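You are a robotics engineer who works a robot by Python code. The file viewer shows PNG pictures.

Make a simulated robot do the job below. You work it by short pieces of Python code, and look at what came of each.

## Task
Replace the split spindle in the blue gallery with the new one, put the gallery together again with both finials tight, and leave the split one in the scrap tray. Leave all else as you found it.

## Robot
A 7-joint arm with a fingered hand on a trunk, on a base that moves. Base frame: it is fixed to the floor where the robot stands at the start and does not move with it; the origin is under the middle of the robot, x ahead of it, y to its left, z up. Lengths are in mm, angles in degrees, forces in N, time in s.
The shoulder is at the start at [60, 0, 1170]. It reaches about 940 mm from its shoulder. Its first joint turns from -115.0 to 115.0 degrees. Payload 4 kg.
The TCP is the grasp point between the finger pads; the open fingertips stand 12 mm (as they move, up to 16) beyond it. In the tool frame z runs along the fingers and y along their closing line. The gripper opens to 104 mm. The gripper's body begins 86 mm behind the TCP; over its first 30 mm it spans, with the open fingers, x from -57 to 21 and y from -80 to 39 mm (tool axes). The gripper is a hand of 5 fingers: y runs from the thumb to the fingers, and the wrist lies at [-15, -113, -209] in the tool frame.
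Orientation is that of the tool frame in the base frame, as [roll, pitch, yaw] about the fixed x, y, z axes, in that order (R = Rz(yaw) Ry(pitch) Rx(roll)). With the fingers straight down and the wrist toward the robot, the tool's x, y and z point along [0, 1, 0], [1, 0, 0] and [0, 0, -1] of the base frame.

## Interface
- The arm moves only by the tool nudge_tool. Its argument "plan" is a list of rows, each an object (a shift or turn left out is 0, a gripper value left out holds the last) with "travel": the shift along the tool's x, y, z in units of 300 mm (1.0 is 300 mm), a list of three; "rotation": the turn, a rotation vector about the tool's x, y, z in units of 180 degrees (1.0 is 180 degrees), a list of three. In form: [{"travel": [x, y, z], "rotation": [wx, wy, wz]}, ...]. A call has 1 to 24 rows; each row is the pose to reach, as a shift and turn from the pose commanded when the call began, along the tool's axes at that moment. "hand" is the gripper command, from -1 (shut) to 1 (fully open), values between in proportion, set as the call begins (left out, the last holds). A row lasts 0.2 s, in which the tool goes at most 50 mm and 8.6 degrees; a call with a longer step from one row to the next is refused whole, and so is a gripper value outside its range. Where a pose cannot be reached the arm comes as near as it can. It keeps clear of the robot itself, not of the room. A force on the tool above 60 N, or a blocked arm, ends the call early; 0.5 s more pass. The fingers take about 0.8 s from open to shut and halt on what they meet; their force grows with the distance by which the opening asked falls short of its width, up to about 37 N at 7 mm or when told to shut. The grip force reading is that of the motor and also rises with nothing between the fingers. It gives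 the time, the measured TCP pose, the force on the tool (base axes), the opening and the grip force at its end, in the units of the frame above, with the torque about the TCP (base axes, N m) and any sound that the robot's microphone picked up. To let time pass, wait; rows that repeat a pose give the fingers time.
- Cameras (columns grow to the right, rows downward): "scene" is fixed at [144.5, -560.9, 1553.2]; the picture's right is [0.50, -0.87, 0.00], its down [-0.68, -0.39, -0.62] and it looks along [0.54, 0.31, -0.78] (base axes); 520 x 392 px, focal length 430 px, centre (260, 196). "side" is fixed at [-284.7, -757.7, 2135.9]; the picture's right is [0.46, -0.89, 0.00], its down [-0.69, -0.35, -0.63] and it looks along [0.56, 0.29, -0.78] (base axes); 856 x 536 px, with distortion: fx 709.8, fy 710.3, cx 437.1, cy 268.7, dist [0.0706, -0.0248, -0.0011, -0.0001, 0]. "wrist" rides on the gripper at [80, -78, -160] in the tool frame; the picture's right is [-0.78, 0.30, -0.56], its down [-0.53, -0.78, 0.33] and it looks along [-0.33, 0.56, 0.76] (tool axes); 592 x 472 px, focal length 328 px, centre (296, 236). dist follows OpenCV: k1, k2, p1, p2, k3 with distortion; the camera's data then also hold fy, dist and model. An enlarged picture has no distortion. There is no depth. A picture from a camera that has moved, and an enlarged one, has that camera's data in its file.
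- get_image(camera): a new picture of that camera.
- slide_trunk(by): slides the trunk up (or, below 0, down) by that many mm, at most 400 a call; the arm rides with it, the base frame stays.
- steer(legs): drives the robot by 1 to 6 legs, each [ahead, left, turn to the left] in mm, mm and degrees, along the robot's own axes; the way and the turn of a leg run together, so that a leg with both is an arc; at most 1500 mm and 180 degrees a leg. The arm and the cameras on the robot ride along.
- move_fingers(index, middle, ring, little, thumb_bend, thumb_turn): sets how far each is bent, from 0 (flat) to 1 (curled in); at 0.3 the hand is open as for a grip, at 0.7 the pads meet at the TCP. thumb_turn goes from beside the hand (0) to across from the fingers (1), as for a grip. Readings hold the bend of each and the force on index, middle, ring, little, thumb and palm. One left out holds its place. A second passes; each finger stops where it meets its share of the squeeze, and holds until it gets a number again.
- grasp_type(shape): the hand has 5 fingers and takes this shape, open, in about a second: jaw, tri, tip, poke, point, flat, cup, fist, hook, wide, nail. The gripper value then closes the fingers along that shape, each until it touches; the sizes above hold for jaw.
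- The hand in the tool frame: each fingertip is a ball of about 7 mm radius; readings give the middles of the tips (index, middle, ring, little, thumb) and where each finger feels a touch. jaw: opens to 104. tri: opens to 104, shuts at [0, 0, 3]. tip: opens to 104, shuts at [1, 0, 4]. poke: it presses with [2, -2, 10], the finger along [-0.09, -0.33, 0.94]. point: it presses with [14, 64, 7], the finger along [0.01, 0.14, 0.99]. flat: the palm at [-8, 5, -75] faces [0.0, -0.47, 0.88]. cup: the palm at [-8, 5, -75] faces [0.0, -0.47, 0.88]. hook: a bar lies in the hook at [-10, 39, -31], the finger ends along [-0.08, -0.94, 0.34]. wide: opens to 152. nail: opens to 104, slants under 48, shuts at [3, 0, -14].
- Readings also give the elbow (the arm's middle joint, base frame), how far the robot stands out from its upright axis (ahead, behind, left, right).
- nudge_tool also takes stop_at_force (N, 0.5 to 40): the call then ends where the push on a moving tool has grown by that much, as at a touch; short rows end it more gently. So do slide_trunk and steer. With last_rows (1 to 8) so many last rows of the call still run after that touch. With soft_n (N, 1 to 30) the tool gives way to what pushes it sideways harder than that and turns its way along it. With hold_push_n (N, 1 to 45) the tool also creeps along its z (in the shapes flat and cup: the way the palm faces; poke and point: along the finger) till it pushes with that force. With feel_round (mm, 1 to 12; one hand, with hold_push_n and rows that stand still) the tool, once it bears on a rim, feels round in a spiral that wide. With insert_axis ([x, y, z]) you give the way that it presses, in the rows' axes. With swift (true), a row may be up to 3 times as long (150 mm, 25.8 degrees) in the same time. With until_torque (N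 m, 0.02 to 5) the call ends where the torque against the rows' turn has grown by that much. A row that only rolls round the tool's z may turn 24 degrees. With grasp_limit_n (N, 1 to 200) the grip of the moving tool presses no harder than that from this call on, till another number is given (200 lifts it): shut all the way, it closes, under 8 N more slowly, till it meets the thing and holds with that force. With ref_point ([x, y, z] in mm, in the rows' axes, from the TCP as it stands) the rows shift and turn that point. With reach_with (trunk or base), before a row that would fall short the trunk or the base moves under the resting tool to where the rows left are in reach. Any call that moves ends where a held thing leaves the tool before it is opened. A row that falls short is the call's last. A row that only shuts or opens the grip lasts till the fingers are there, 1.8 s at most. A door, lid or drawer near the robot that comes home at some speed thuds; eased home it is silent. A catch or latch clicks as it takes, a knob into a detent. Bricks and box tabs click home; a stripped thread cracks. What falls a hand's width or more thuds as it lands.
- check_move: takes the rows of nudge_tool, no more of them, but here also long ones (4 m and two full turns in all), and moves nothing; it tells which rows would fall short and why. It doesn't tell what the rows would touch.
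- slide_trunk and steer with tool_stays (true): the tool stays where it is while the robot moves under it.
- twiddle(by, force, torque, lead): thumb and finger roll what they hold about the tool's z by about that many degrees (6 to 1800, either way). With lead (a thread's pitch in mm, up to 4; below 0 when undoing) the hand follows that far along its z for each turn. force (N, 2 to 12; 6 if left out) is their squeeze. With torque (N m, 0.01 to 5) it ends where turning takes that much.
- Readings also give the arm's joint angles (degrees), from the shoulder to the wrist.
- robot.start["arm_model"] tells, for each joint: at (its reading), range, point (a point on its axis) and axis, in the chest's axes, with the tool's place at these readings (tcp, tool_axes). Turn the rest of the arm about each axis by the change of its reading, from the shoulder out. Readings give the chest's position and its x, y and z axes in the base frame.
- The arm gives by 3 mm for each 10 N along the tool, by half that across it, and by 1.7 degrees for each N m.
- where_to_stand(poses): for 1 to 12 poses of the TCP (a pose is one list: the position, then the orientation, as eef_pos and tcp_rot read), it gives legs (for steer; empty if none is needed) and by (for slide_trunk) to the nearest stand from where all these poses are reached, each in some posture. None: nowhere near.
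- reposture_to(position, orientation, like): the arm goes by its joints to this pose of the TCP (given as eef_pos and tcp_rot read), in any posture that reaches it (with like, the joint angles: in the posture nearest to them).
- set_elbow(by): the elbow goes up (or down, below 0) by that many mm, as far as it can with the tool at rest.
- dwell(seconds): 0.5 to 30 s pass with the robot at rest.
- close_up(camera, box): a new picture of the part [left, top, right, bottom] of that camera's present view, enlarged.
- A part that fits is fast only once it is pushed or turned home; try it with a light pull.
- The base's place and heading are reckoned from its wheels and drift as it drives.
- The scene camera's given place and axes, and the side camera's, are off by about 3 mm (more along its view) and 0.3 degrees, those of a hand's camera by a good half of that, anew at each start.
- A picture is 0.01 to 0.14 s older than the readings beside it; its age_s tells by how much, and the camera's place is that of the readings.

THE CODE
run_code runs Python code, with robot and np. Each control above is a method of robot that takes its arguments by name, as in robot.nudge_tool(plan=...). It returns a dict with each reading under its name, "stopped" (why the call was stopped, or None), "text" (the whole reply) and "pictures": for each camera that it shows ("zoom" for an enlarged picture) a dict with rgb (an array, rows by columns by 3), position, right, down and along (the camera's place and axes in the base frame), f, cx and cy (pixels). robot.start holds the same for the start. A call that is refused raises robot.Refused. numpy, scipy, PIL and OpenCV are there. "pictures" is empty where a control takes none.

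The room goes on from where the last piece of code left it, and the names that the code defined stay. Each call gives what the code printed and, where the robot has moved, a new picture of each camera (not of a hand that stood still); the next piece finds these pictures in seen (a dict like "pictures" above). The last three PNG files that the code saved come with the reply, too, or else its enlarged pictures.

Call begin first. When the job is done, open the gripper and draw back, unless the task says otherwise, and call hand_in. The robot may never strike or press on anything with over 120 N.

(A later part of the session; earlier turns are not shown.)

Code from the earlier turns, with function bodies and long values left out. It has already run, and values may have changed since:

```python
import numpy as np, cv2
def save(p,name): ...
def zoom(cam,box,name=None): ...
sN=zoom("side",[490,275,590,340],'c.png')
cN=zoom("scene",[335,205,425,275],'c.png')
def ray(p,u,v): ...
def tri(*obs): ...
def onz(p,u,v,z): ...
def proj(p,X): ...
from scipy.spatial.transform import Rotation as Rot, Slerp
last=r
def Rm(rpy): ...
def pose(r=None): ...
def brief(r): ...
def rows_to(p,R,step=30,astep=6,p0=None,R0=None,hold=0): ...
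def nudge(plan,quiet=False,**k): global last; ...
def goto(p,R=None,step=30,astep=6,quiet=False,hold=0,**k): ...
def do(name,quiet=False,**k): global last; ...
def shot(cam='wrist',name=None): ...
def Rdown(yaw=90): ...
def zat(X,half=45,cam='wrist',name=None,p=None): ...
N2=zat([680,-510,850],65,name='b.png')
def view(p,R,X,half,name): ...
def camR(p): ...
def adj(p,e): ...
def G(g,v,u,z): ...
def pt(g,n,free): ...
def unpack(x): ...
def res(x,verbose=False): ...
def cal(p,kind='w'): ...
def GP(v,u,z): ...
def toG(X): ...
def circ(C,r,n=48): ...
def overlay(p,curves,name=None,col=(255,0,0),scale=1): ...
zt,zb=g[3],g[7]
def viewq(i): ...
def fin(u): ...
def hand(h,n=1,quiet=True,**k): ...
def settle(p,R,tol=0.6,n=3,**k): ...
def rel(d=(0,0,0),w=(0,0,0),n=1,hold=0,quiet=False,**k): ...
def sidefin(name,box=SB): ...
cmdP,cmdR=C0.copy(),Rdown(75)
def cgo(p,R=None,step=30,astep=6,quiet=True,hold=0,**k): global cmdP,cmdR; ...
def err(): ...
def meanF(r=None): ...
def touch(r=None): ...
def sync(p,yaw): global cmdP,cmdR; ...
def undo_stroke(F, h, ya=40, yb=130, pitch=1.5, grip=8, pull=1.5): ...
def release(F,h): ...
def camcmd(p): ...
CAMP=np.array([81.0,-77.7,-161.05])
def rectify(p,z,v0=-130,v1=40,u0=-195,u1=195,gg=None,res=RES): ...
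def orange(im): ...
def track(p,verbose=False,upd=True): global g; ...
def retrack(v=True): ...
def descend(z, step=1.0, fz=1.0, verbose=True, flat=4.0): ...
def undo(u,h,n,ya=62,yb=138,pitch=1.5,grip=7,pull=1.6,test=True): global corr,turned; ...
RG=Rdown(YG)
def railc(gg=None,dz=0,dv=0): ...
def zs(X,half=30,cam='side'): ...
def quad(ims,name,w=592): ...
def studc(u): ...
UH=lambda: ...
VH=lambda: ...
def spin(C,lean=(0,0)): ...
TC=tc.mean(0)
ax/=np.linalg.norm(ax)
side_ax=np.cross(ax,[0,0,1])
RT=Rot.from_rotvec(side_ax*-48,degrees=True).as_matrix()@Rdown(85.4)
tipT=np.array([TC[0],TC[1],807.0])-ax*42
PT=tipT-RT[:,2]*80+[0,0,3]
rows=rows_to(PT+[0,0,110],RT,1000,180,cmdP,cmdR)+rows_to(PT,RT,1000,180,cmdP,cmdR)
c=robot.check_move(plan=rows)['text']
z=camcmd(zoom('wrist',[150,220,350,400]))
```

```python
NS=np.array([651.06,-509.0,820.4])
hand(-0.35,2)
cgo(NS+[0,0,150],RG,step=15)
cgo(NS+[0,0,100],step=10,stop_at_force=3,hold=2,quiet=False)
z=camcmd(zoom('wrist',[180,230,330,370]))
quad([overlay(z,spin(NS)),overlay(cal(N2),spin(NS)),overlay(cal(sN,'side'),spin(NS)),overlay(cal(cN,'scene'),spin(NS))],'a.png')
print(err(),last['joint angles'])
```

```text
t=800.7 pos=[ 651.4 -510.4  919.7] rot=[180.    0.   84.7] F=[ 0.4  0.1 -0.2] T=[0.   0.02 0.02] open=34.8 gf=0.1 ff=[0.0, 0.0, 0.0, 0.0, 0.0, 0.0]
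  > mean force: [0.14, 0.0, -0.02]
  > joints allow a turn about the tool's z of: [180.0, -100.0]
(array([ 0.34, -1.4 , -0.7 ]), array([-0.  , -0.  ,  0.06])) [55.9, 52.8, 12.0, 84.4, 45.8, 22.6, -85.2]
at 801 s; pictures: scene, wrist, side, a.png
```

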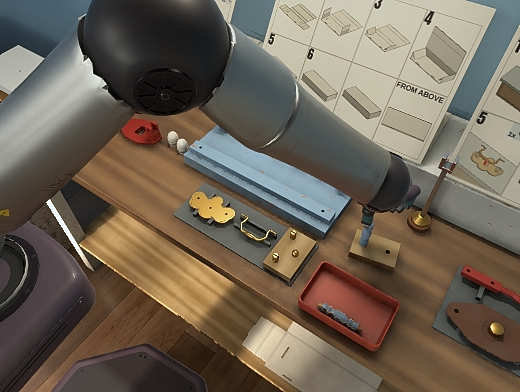

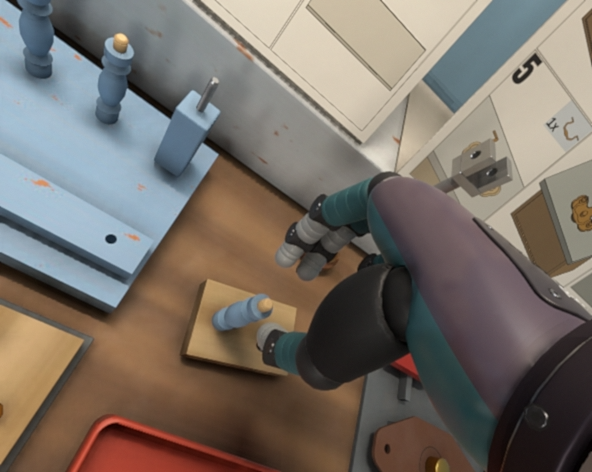

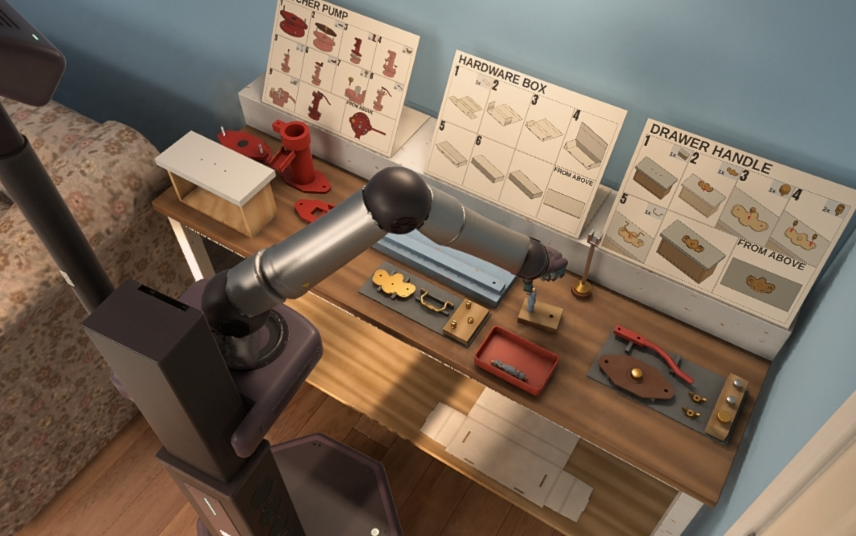

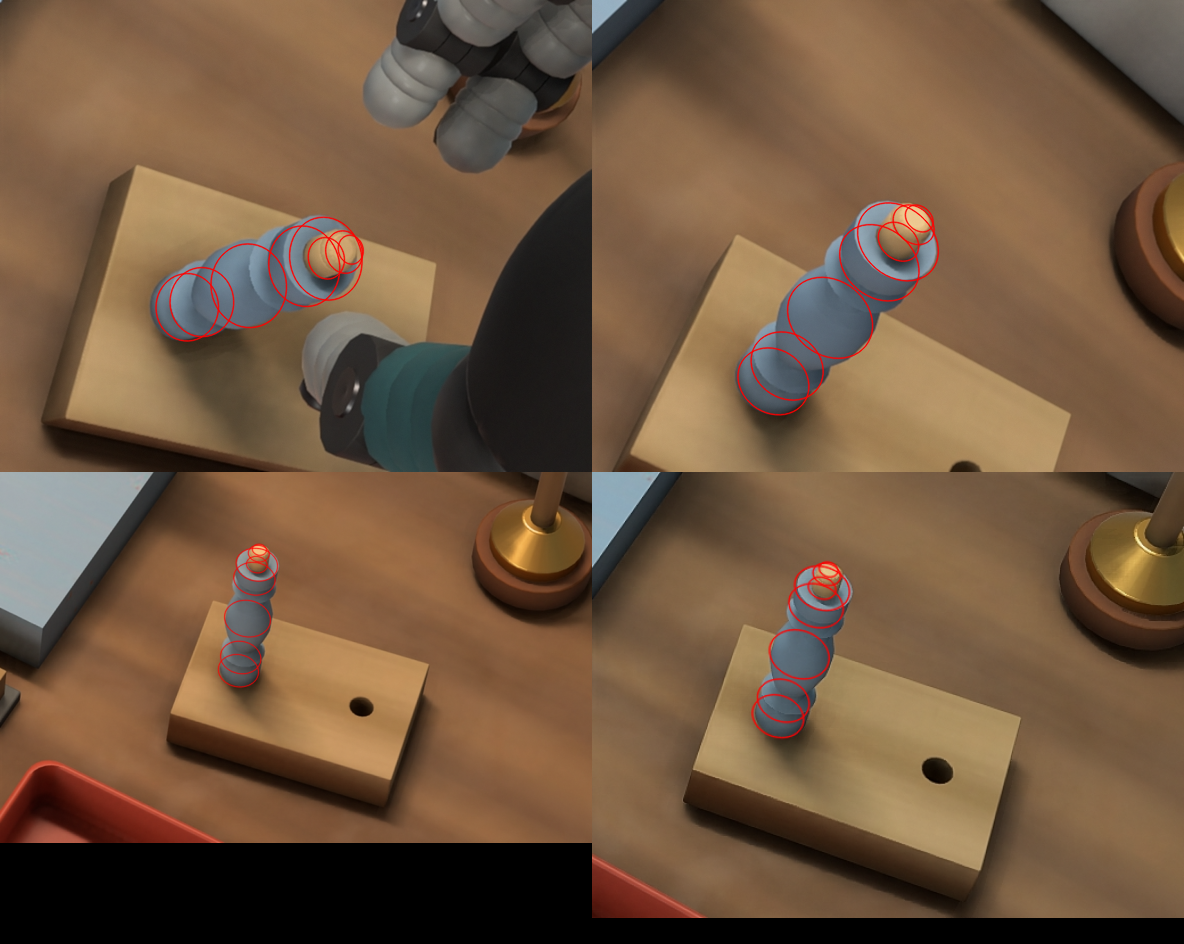

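```python
cgo(NS+[0,0,69.5],step=4,stop_at_force=2.5,hold=2,quiet=False)
z0=camcmd(zoom('wrist',[190,220,350,370]))
hand(-1,6,False,grasp_limit_n=6);print(last['fingertips'])
z1=camcmd(zoom('wrist',[190,220,350,370]))
for dz in (1.5,2,2,2,3,3,4):
    f=meanF(); lat=np.array([f[0],f[1],0]); lat=lat*0.3 if np.linalg.norm(lat)>0.5 else lat*0
    cgo(cmdP+[0,0,dz]+np.clip(lat,-0.8,0.8),step=2,hold=4);print(cmdP-NS-[0,0,69.5],meanF(),last['finger forces'])
    if meanF()[2]<-3.5 or np.linalg.norm(meanF()[:2])>3: break
C=cmdP-[0,0,69.5]
z=camcmd(zoom('wrist',[190,220,350,370]))
quad([overlay(z0,spin(NS)),overlay(z1,spin(NS)),overlay(z,spin(C)),overlay(zs(NS+[0,0,40],35,'scene'),spin(C))],'a.png')
```

```text
t=803.6 pos=[ 652.3 -508.9  889.7] rot=[180.    0.   84.7] F=[-0.1  0.5  0. ] T=[ 0.02 -0.01  0.02] open=34.8 gf=0.2 ff=[0.0, 0.1, 0.0, 0.0, 0.0, 0.0]
  > mean force: [-0.29, -0.07, 0.13]
  > joints allow a turn about the tool's z of: [40.0, -100.0]
t=806.2 pos=[ 652.4 -508.8  889.7] rot=[180.    0.   84.7] F=[0.8 0.4 0.1] T=[-0.01  0.01 -0.01] open=8.1 gf=4.7 ff=[0.8, 2.6, 0.0, 0.0, 3.0, 0.1]
  > mean force: [-0.05, -0.03, 0.02]
  > touch: [[3.1, -0.7, 4.8], [-6.4, 4.3, 3.6], -, -, [-1.7, -9.8, 3.1]]
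  > joints allow a turn about the tool's z of: [40.0, -100.0]
[[9.5, 2.1, 4.2], [-9.2, 9.8, 3.3], [-25.6, -6.4, -61.1], [-35.8, -6.7, -66.7], [0.5, -15.8, 2.9]]
[0.  0.  1.5] [ 0.12 -0.01  0.2 ] [1.0, 5.3, 0.0, 0.0, 5.0, 0.1]
[0.  0.  3.5] [ 0.02  0.19 -0.31] [1.2, 5.4, 0.0, 0.0, 5.2, 0.0]
[0.  0.  5.5] [ 0.13  0.12 -0.1 ] [1.2, 5.4, 0.0, 0.1, 5.2, 0.0]
[0.  0.  7.5] [ 0.14  0.06 -0.29] [1.7, 6.2, 0.0, 0.0, 5.7, 0.0]
[ 0.   0.  10.5] [-0.15  0.11 -0.17] [1.7, 6.2, 0.0, 0.0, 5.7, 0.1]
[ 0.   0.  13.5] [ 0.14 -0.27 -0.11] [0.9, 5.5, 0.0, 0.1, 5.8, 0.0]
[ 0.   0.  17.5] [-0.16 -0.15  0.53] [1.0, 5.7, 0.1, 0.0, 5.8, 0.0]
at 815 s; pictures: scene, wrist, side, a.png
```

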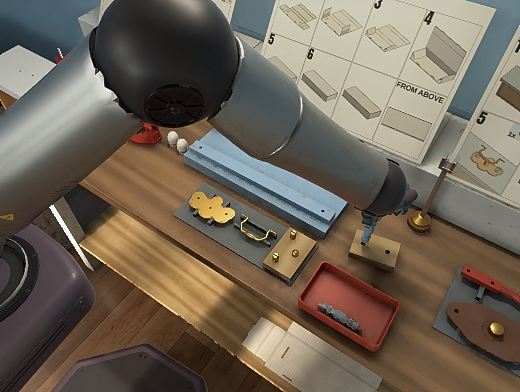

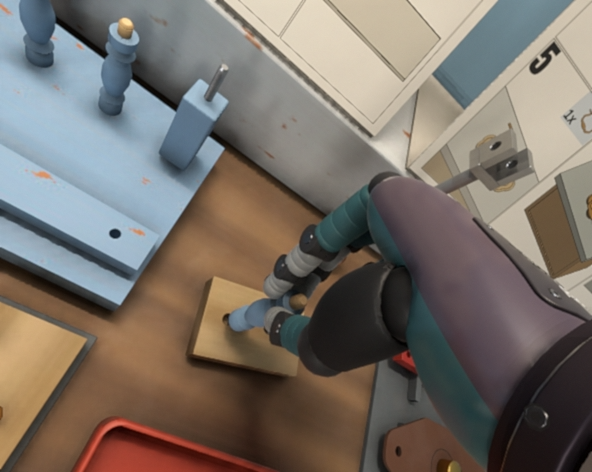

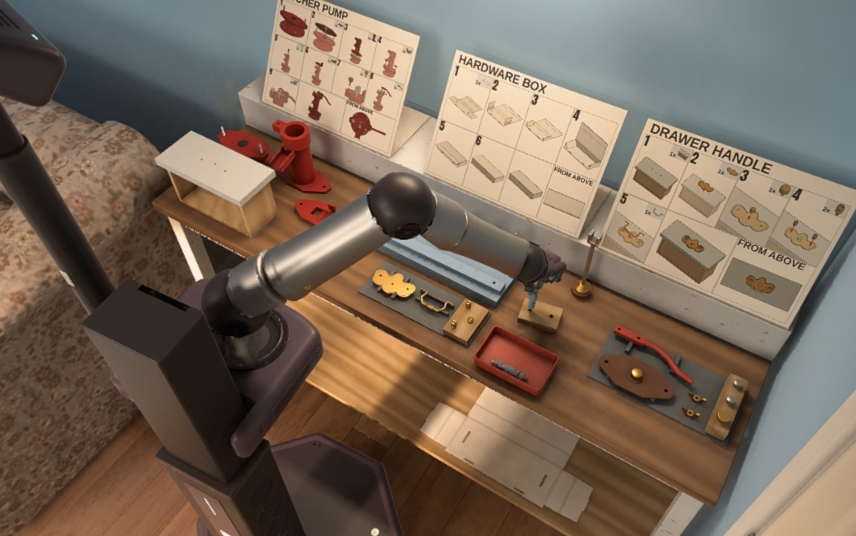

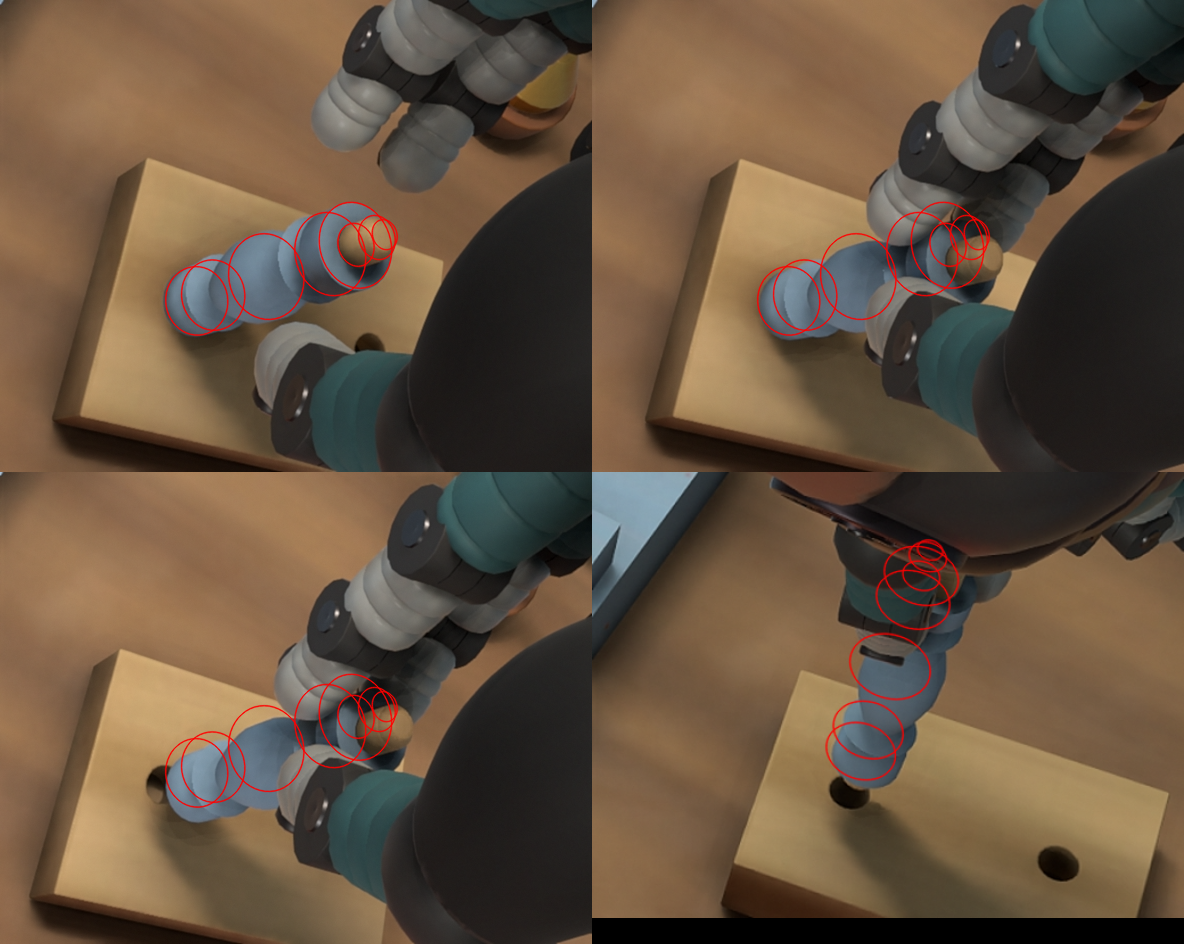

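```python
brief(last);print(last['fingertips'])
do('dwell',seconds=4);print(last['fingertips'])
z2_=camcmd(zoom('wrist',[190,220,350,370]))
print(np.abs(z2_['rgb'].astype(int)-z['rgb']).mean())
zw=camcmd(zoom('wrist',[215,270,325,345],'a.png'))
zc=zs(NS+[0,0,30],25,'scene');save(zc,'b.png')
zd=zs(NS+[0,0,30],28,'side');save(zd,'c.png')
```

```text
t=814.8 pos=[ 650.3 -508.2  907.5] rot=[180.    0.   84.7] F=[ 0.8 -0.5 -0.5] T=[0.03 0.   0.  ] open=5.9 gf=5.8 ff=[1.0, 5.7, 0.1, 0.0, 5.8, 0.0]
  > mean force: [-0.16, -0.15, 0.53]
  > touch: [[3.5, -0.1, 3.9], [-6.7, 5.3, 4.1], -, -, [-2.5, -9.7, 3.1]]
  > joints allow a turn about the tool's z of: [50.0, -100.0]
[[7.3, 1.7, 3.0], [-9.5, 9.9, 4.2], [-24.8, -4.1, -64.5], [-37.5, -6.5, -71.3], [0.1, -15.2, 3.7]]
t=818.8 pos=[ 650.3 -508.2  907.5] rot=[180.    0.   84.7] F=[ 0.  -0.5 -0.1] T=[-0.02  0.   -0.01] open=4.9 gf=6.3 ff=[0.7, 5.4, 0.0, 0.0, 5.8, 0.0]
  > mean force: [0.06, -0.07, -0.14]
  > touch: [[2.6, -0.5, 4.1], [-8.0, 5.1, 4.7], -, -, [-2.9, -9.7, 2.9]]
[[7.3, 1.7, 3.0], [-9.6, 9.5, 3.6], [-24.8, -4.1, -64.5], [-37.5, -6.5, -71.3], [-1.0, -15.4, 2.5]]
3.46169858947931
at 819 s; pictures: scene, wrist, side, a.png, b.png, c.png
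```

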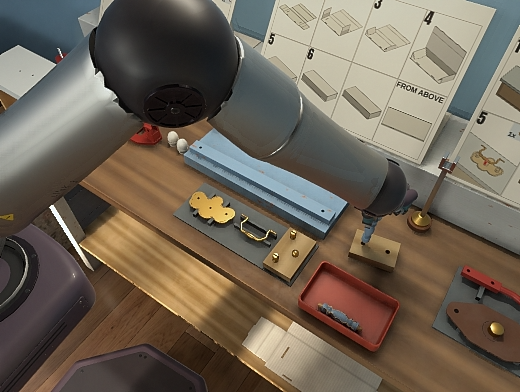

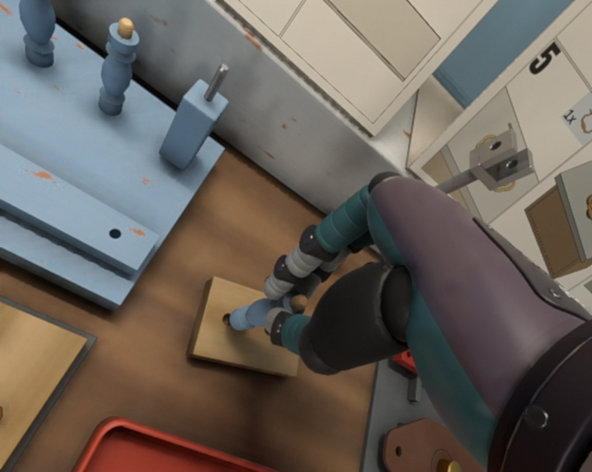

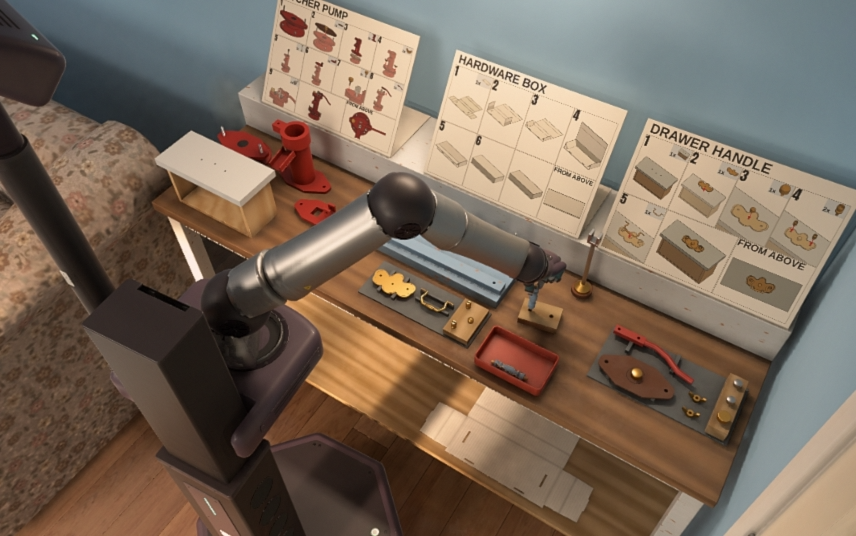

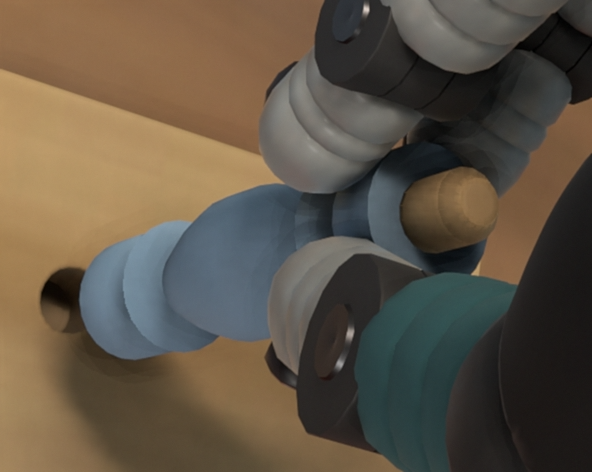

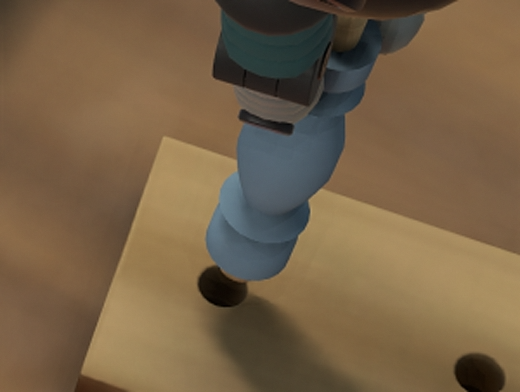

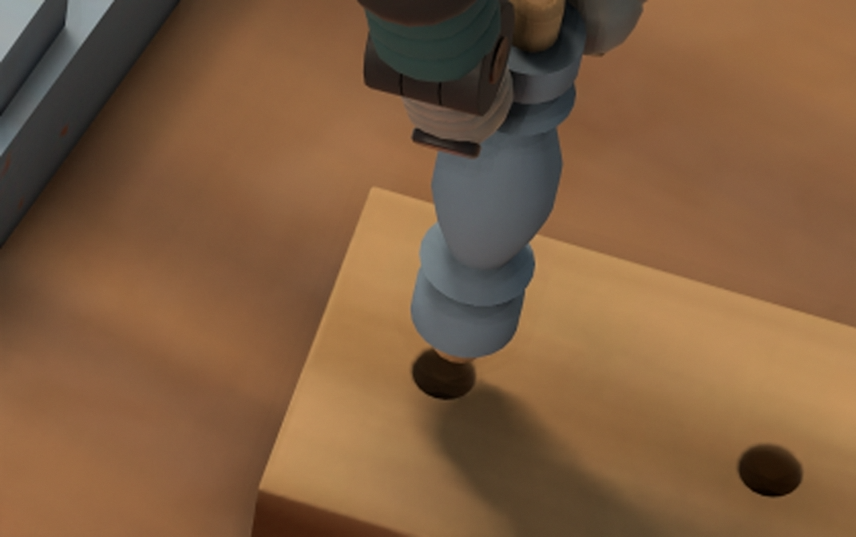

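```python
def ring(C,a,r,n=48):
    a=np.array(a)/np.linalg.norm(a);e1=np.cross(a,[0,1,0.01]);e1/=np.linalg.norm(e1);e2=np.cross(a,e1)
    return [np.array(C)+r*(np.cos(t)*e1+np.sin(t)*e2) for t in np.linspace(0,2*np.pi,n+1)]
def spin2(B,a): return [ring(B+a*h,a,r) for h,r in [(-9.5,2.7),(0,8),(35,9),(70,8),(79.5,2.7)]]
def onsphere(p,u,v,B,L):
    o,d=ray(p,u,v);w=o-B;b=w@d;c=w@w-L*L;t=-b-np.sqrt(b*b-c);return o+t*d
B,e=tri((zw,137,298),(zc,249,245),(zd,465,314));print(B,e,B-(cmdP-[0,0,69.5]))
Tp=onsphere(zw,477,201,B,79.5);a=(Tp-B)/79.5;print(Tp-cmdP,a,np.degrees(np.arccos(a[2])))
H,e=tri((zw,72,299),(zc,222,285),(zd,444,373));print('hole',H,e,onz(zc,222,285,820.5),onz(zd,444,373,820.5))
quad([overlay(p,spin2(B,a)+[circ(NS,4.7)]) for p in (zw,zc,zd)],'a.png')
print('tip',B-9.5*a)
```

```text
[ 649.42 -511.45  838.55] [0.57, 0.44, 0.24] [-1.64 -2.45  0.65]
[-2.38 -4.01 10.63] [-0.01 -0.02  1.  ] 1.2438071774299218
hole [ 651.21 -509.11  820.02] [0.74, 0.36, 0.38] [ 651.2  -509.37  820.5 ] [ 651.24 -509.39  820.5 ]
tip [ 649.51 -511.26  829.05]
at 819 s; pictures: a.png
```

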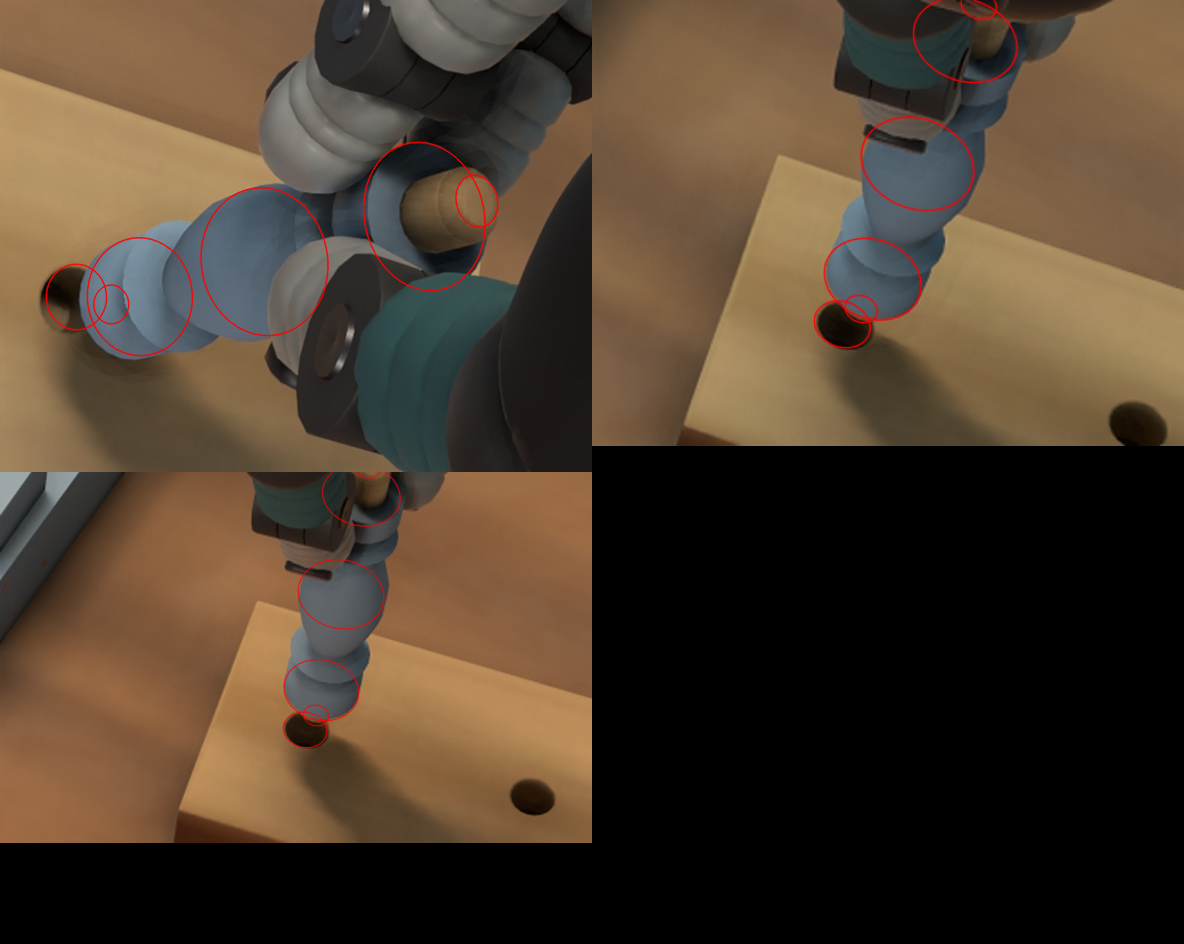

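```python
cgo(cmdP+[1.7,2.1,-5],step=3)
hit=descend(NS[2]+69.0,step=2,fz=1.0,flat=2.0)
print(hit,cmdP-NS,touch())
zs_=zs(NS+[0,0,30],25,'scene');overlay(zs_,spin(NS),'b.png')
if cmdP[2]-NS[2]<71.5:
    hand(-0.35,4,False)
    cgo(cmdP+[0,0,40],step=5,stop_at_force=2.5)
    cgo(NS+[0,0,170],step=15)
    do('grasp_type',shape='tip');hand(-0.4,4,False);print(last['fingertips'])
    cgo(NS+[0,0,100],step=10,stop_at_force=2.5,hold=2)
    z=camcmd(zoom('wrist',[200,260,310,350]))
    quad([overlay(z,spin(NS)),overlay(zs(NS+[0,0,40],25,'scene'),spin(NS)),overlay(zs(NS+[0,0,40],28,'side'),spin(NS))],'a.png')
```

```text
900.4 [-0.02  0.   -0.04] [0.01, 0.0, 0.02]
898.4 [-0.03  0.13 -0.19] [0.01, 0.01, -0.01]
896.4 [-0.16  0.    0.09] [0.01, 0.0, -0.02]
894.4 [ 0.03 -0.05 -0.4 ] [0.01, -0.03, 0.0]
892.4 [0.07 0.47 0.13] [0.03, 0.01, 0.03]
890.4 [-0.12  0.25 -0.74] [0.01, 0.0, 0.03]
889.4 [-0.13  0.05 -0.02] [0.0, 0.01, 0.01]
False [ 1.7  2.1 69. ] touch: [[2.6, -0.3, 3.4], [-7.8, 4.8, 4.2], -, -, [-3.4, -10.9, 3.2]]
t=829.2 pos=[ 651.6 -508.   889.7] rot=[180.    0.   84.7] F=[ 0.6 -0.4  0.4] T=[-0.01  0.   -0.01] open=35.2 gf=0.2 ff=[0.0, 0.0, 0.0, 0.0, 0.1, 0.1]
  > mean force: [0.1, 0.23, 0.01]
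  > joints allow a turn about the tool's z of: [40.0, -100.0]
t=833.9 pos=[ 651.4 -509.   990.3] rot=[180.    0.   84.7] F=[ 0.3 -0.7  0.4] T=[-0.02  0.    0.02] open=103.8 gf=0.1 ff=[0.0, 0.0, 0.1, 0.0, 0.0, 0.1]
t=835.8 pos=[ 651.4 -509.   990.3] rot=[180.    0.   84.7] F=[0.9 1.  0.5] T=[-0.01 -0.03  0.02] open=32.9 gf=0.0 ff=[0.1, 0.1, 0.0, 0.0, 0.0, 0.0]
  > mean force: [0.02, 0.12, 0.06]
  > joints allow a turn about the tool's z of: [170.0, -100.0]
[[0.5, 23.5, 3.4], [-8.5, -3.8, -47.1], [-25.2, -6.9, -54.8], [-35.7, -8.0, -62.7], [0.6, -23.0, 2.7]]
at 839 s; pictures: scene, wrist, side, b.png, a.png
```

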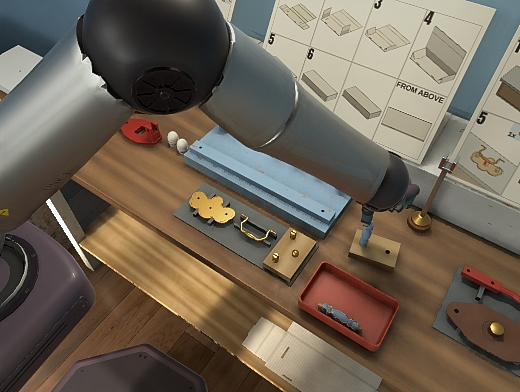

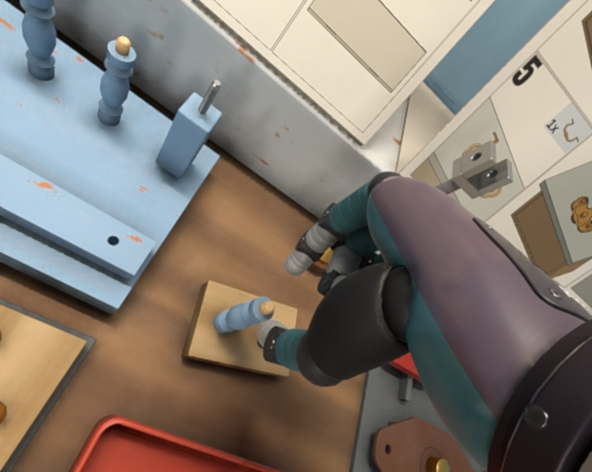

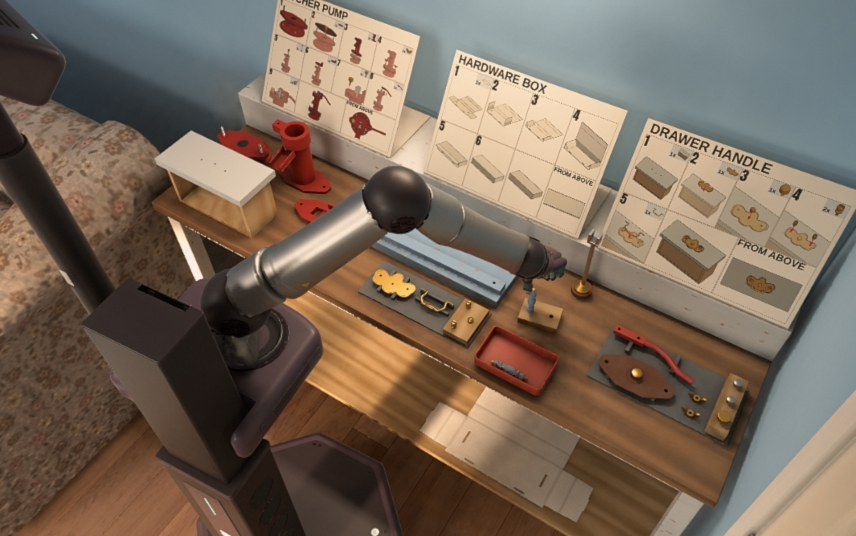

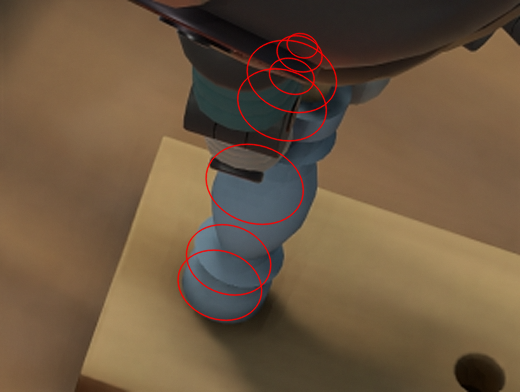

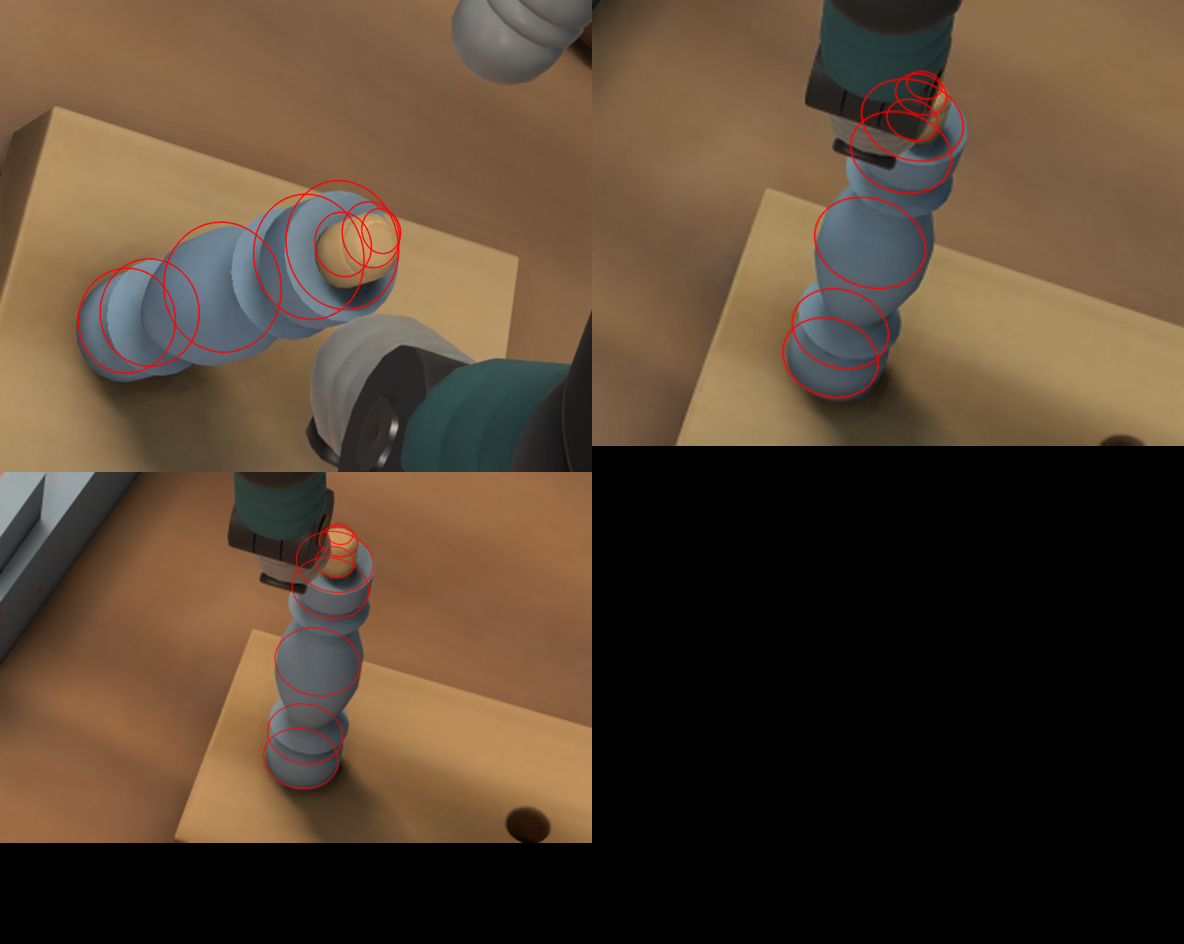

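```python
NS2=NS+[-0.6,-0.5,0]
cgo(NS2+[0,0,69.3],step=4,stop_at_force=2.5,hold=2,quiet=False)
z0=camcmd(zoom('wrist',[215,262,325,345]))
hand(-1,6,False,grasp_limit_n=5);print(last['fingertips'])
z1=camcmd(zoom('wrist',[215,262,325,345]))
quad([overlay(z0,spin(NS2)),overlay(z1,spin(NS2))],'a.png')
```

```text
t=841.4 pos=[ 651.3 -508.8  891.1] rot=[180.    0.   84.7] F=[0.2 0.  0.2] T=[0.   0.   0.02] open=32.9 gf=0.0 ff=[0.1, 0.0, 0.0, 0.0, 0.0, 0.0]
  > mean force: [0.37, 0.13, -0.28]
  > joints allow a turn about the tool's z of: [40.0, -100.0]
t=843.8 pos=[ 651.1 -509.   890.9] rot=[180.    0.   84.7] F=[-0.1  0.3  2.1] T=[0.   0.   0.01] open=10.0 gf=5.5 ff=[5.2, 0.0, 0.0, 0.1, 5.4, 0.1]
  > mean force: [-0.06, 0.05, 0.8]
  > touch: [[-0.2, 8.2, 4.2], -, -, -, [-0.5, -8.1, 3.8]]
  > joints allow a turn about the tool's z of: [40.0, -100.0]
[[0.1, 13.3, 4.4], [-8.2, -3.1, -57.1], [-25.8, -6.5, -62.9], [-36.8, -6.2, -69.0], [-0.1, -12.9, 3.0]]
at 844 s; pictures: scene, wrist, side, a.png
```

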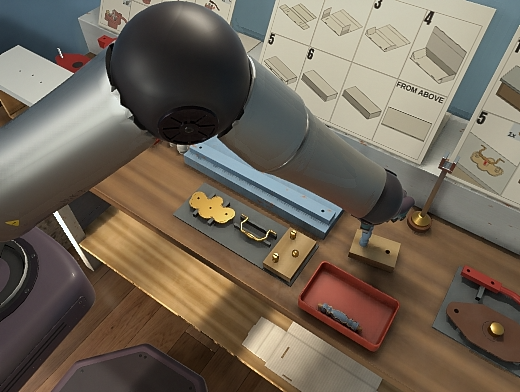

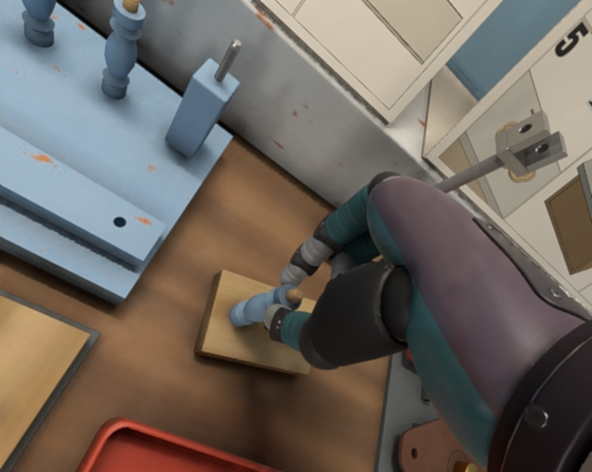

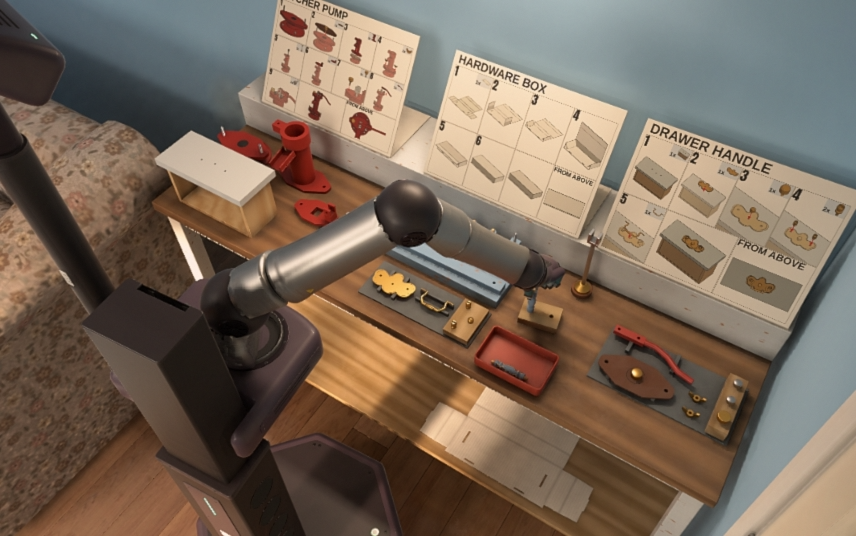

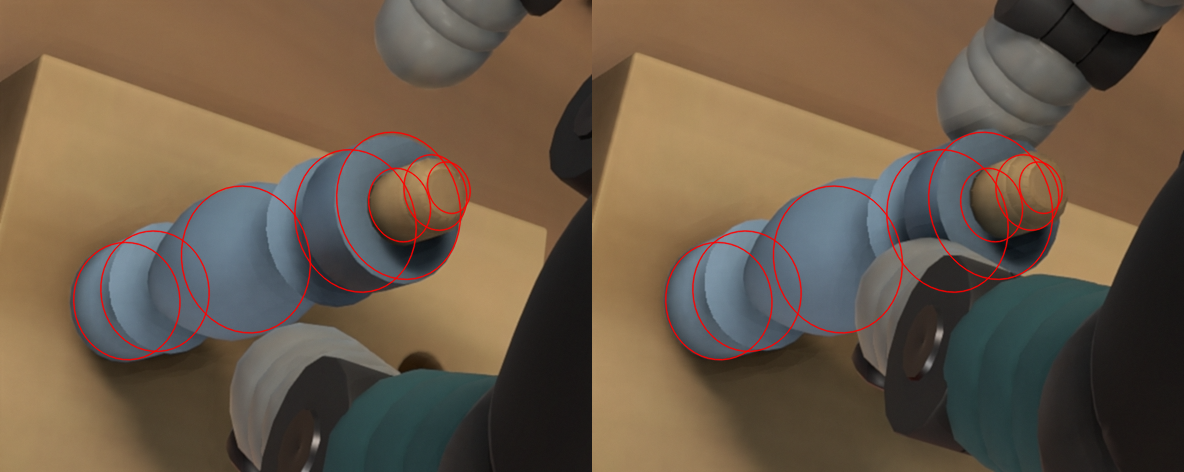

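```python
for dz in (2,3,3,3,3,4):
    cgo(cmdP+[0,0,dz],step=2,hold=2);print(cmdP-NS2-[0,0,69.3],meanF(),last['finger forces'],touch())
    if meanF()[2]<-3.5 or np.linalg.norm(meanF()[:2])>3: break
z0=camcmd(zoom('wrist',[215,262,325,345]))
do('dwell',seconds=4)
z1=camcmd(zoom('wrist',[215,262,325,345]))
C=cmdP-[0,0,69.3]
quad([overlay(z0,spin(C)),overlay(z1,spin(C)),overlay(zs(NS+[0,0,40],25,'scene'),spin(C)),overlay(zs(NS+[0,0,40],28,'side'),spin(C))],'a.png')
```

```text
[0. 0. 2.] [ 0.03  0.09 -0.35] [5.0, 0.0, 0.1, 0.0, 5.2, 0.0] touch: [[0.8, 8.3, 3.2], -, -, -, [-0.1, -7.9, 2.5]]
[0. 0. 5.] [-0.18  0.14 -0.27] [5.2, 0.0, 0.1, 0.0, 5.1, 0.0] touch: [[-0.6, 7.8, 3.9], -, -, -, [0.3, -7.8, 3.9]]
[0. 0. 8.] [-0.28 -0.19 -0.14] [5.0, 0.0, 0.0, 0.0, 5.1, 0.0] touch: [[-0.3, 7.8, 3.8], -, -, -, [0.2, -7.1, 4.0]]
[ 0.  0. 11.] [ 0.2  -0.04 -0.05] [5.0, 0.0, 0.1, 0.0, 5.1, 0.0] touch: [[-0.5, 8.1, 3.7], -, -, -, [0.2, -8.0, 3.2]]
[ 0.  0. 14.] [-0.07 -0.11  0.06] [5.0, 0.0, 0.1, 0.0, 5.1, 0.0] touch: [[0.2, 8.1, 4.0], -, -, -, [0.0, -7.9, 2.6]]
[ 0.  0. 18.] [-0.22  0.03  0.02] [5.0, 0.0, 0.0, 0.0, 5.1, 0.0] touch: [[-0.5, 8.4, 3.7], -, -, -, [-0.1, -8.4, 3.2]]
t=853.0 pos=[ 650.7 -508.7  906.5] rot=[180.    0.   84.7] F=[-0.4 -0.4 -0.2] T=[ 0.   -0.01 -0.01] open=9.9 gf=5.0 ff=[5.1, 0.0, 0.1, 0.1, 5.1, 0.0]
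  > mean force: [-0.05, -0.01, -0.1]
  > touch: [[-0.2, 8.6, 3.2], -, -, -, [0.7, -7.5, 2.9]]
at 853 s; pictures: scene, wrist, side, a.png
```

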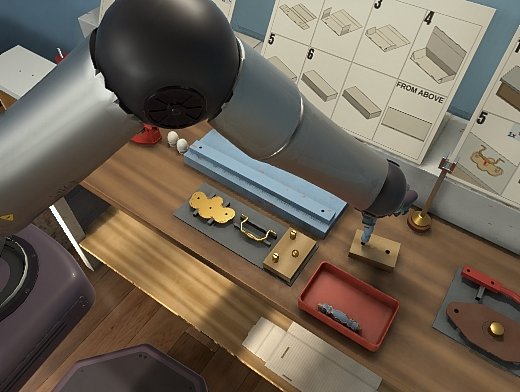

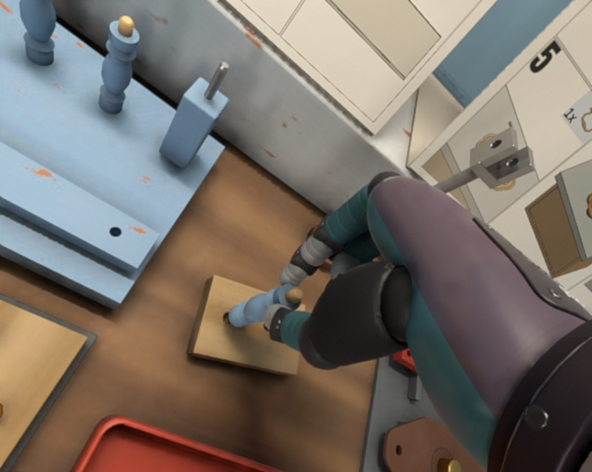

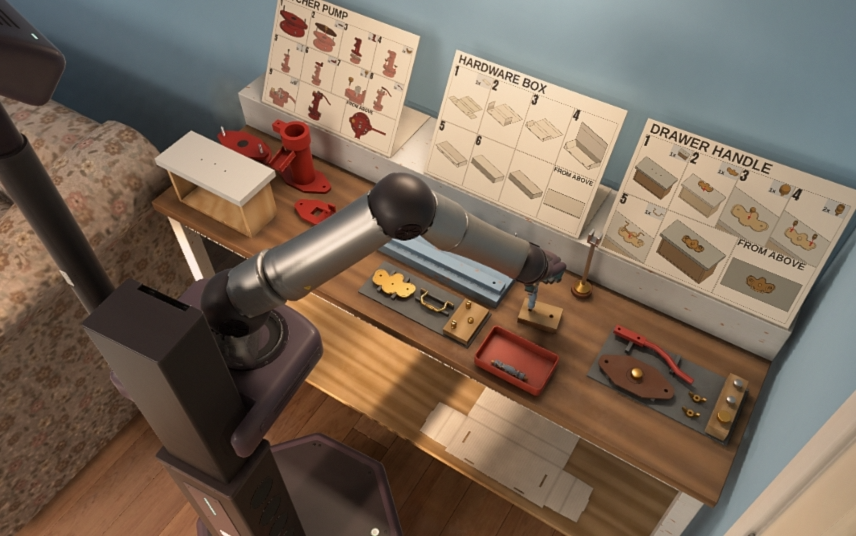

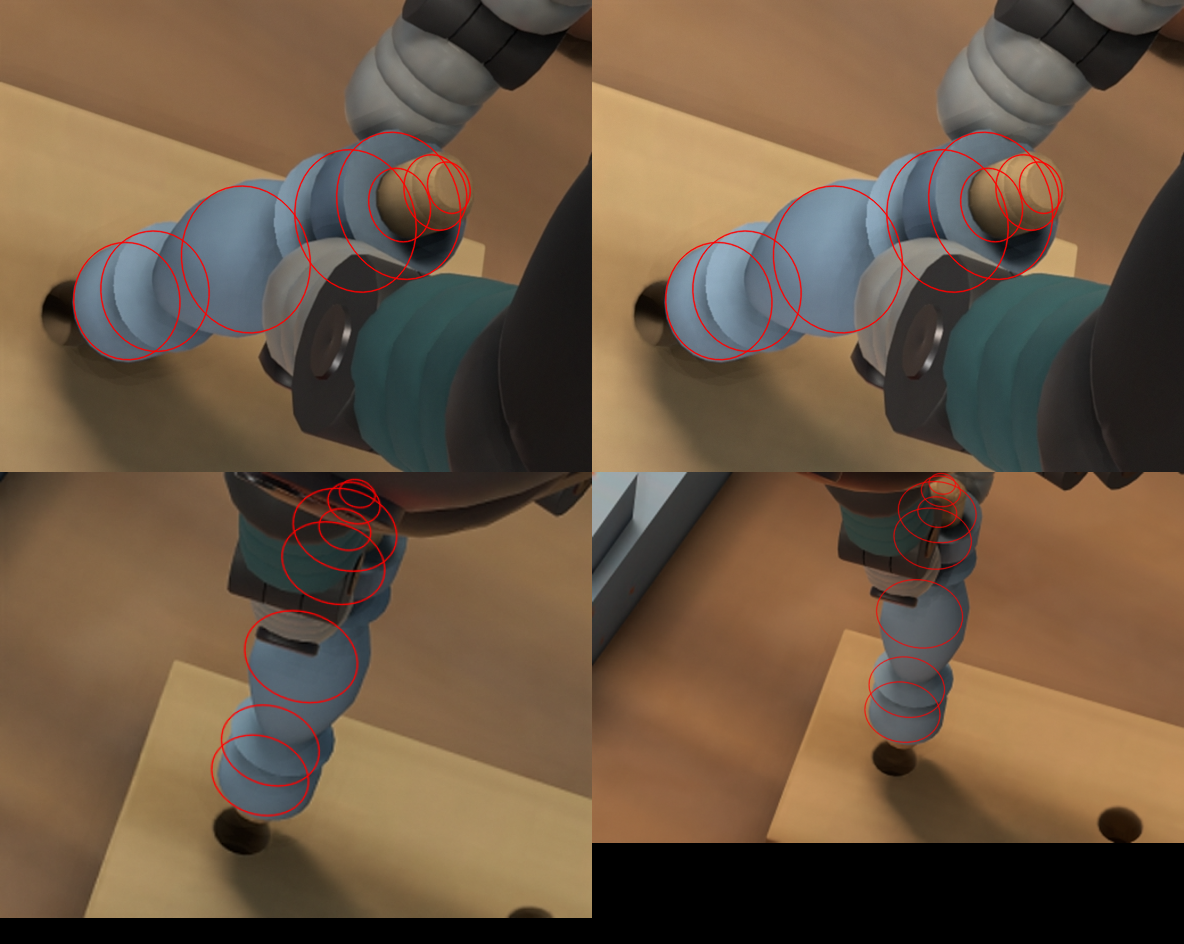

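```python
cgo([cmdP[0],cmdP[1],1025],step=12)
retrack();SP=GP(0,52,zb)
cgo(GP(-60,52,1025),step=12)
cgo(SP+[0,0,190],step=10)
cgo(SP+[0,0,110],step=8,stop_at_force=2.5)
cgo(SP+[0,0,69.3+14],step=4,stop_at_force=2,hold=3,quiet=False);print(err(),last['joint angles'])
C=cmdP-[0,0,69.3]
zw=camcmd(zoom('wrist',[205,262,325,352]));zc=zs(SP+[0,0,25],22,'scene');zd=zs(SP+[0,0,25],25,'side')
cur=[circ(C,8),circ(C+[0,0,79.5],2.7),circ(SP,4.25)]
overlay(zw,cur,'a.png');overlay(zc,cur,'b.png');overlay(zd,cur,'c.png');
```

```text
track n 7 dv,du,dyaw [ 4.69 -2.47] -0.668 rms 0.07
t=870.2 pos=[ 777.8 -203.7  913. ] rot=[180.    0.   84.7] F=[-0.4 -0.5  0.1] T=[ 0.01 -0.01 -0.01] open=9.5 gf=3.3 ff=[3.1, 0.1, 0.0, 0.1, 3.1, 0.0]
  > mean force: [-0.22, -0.09, 0.01]
  > touch: [[0.8, 8.0, 4.2], -, -, -, [0.6, -8.1, 3.7]]
  > joints allow a turn about the tool's z of: [150.0, -140.0]
(array([-0.4 ,  0.86, -0.09]), array([-0.  , -0.  ,  0.06])) [11.7, 49.0, 3.2, 93.0, 37.2, 1.3, -42.2]
at 870 s; pictures: scene, wrist, side, a.png, b.png, c.png
```

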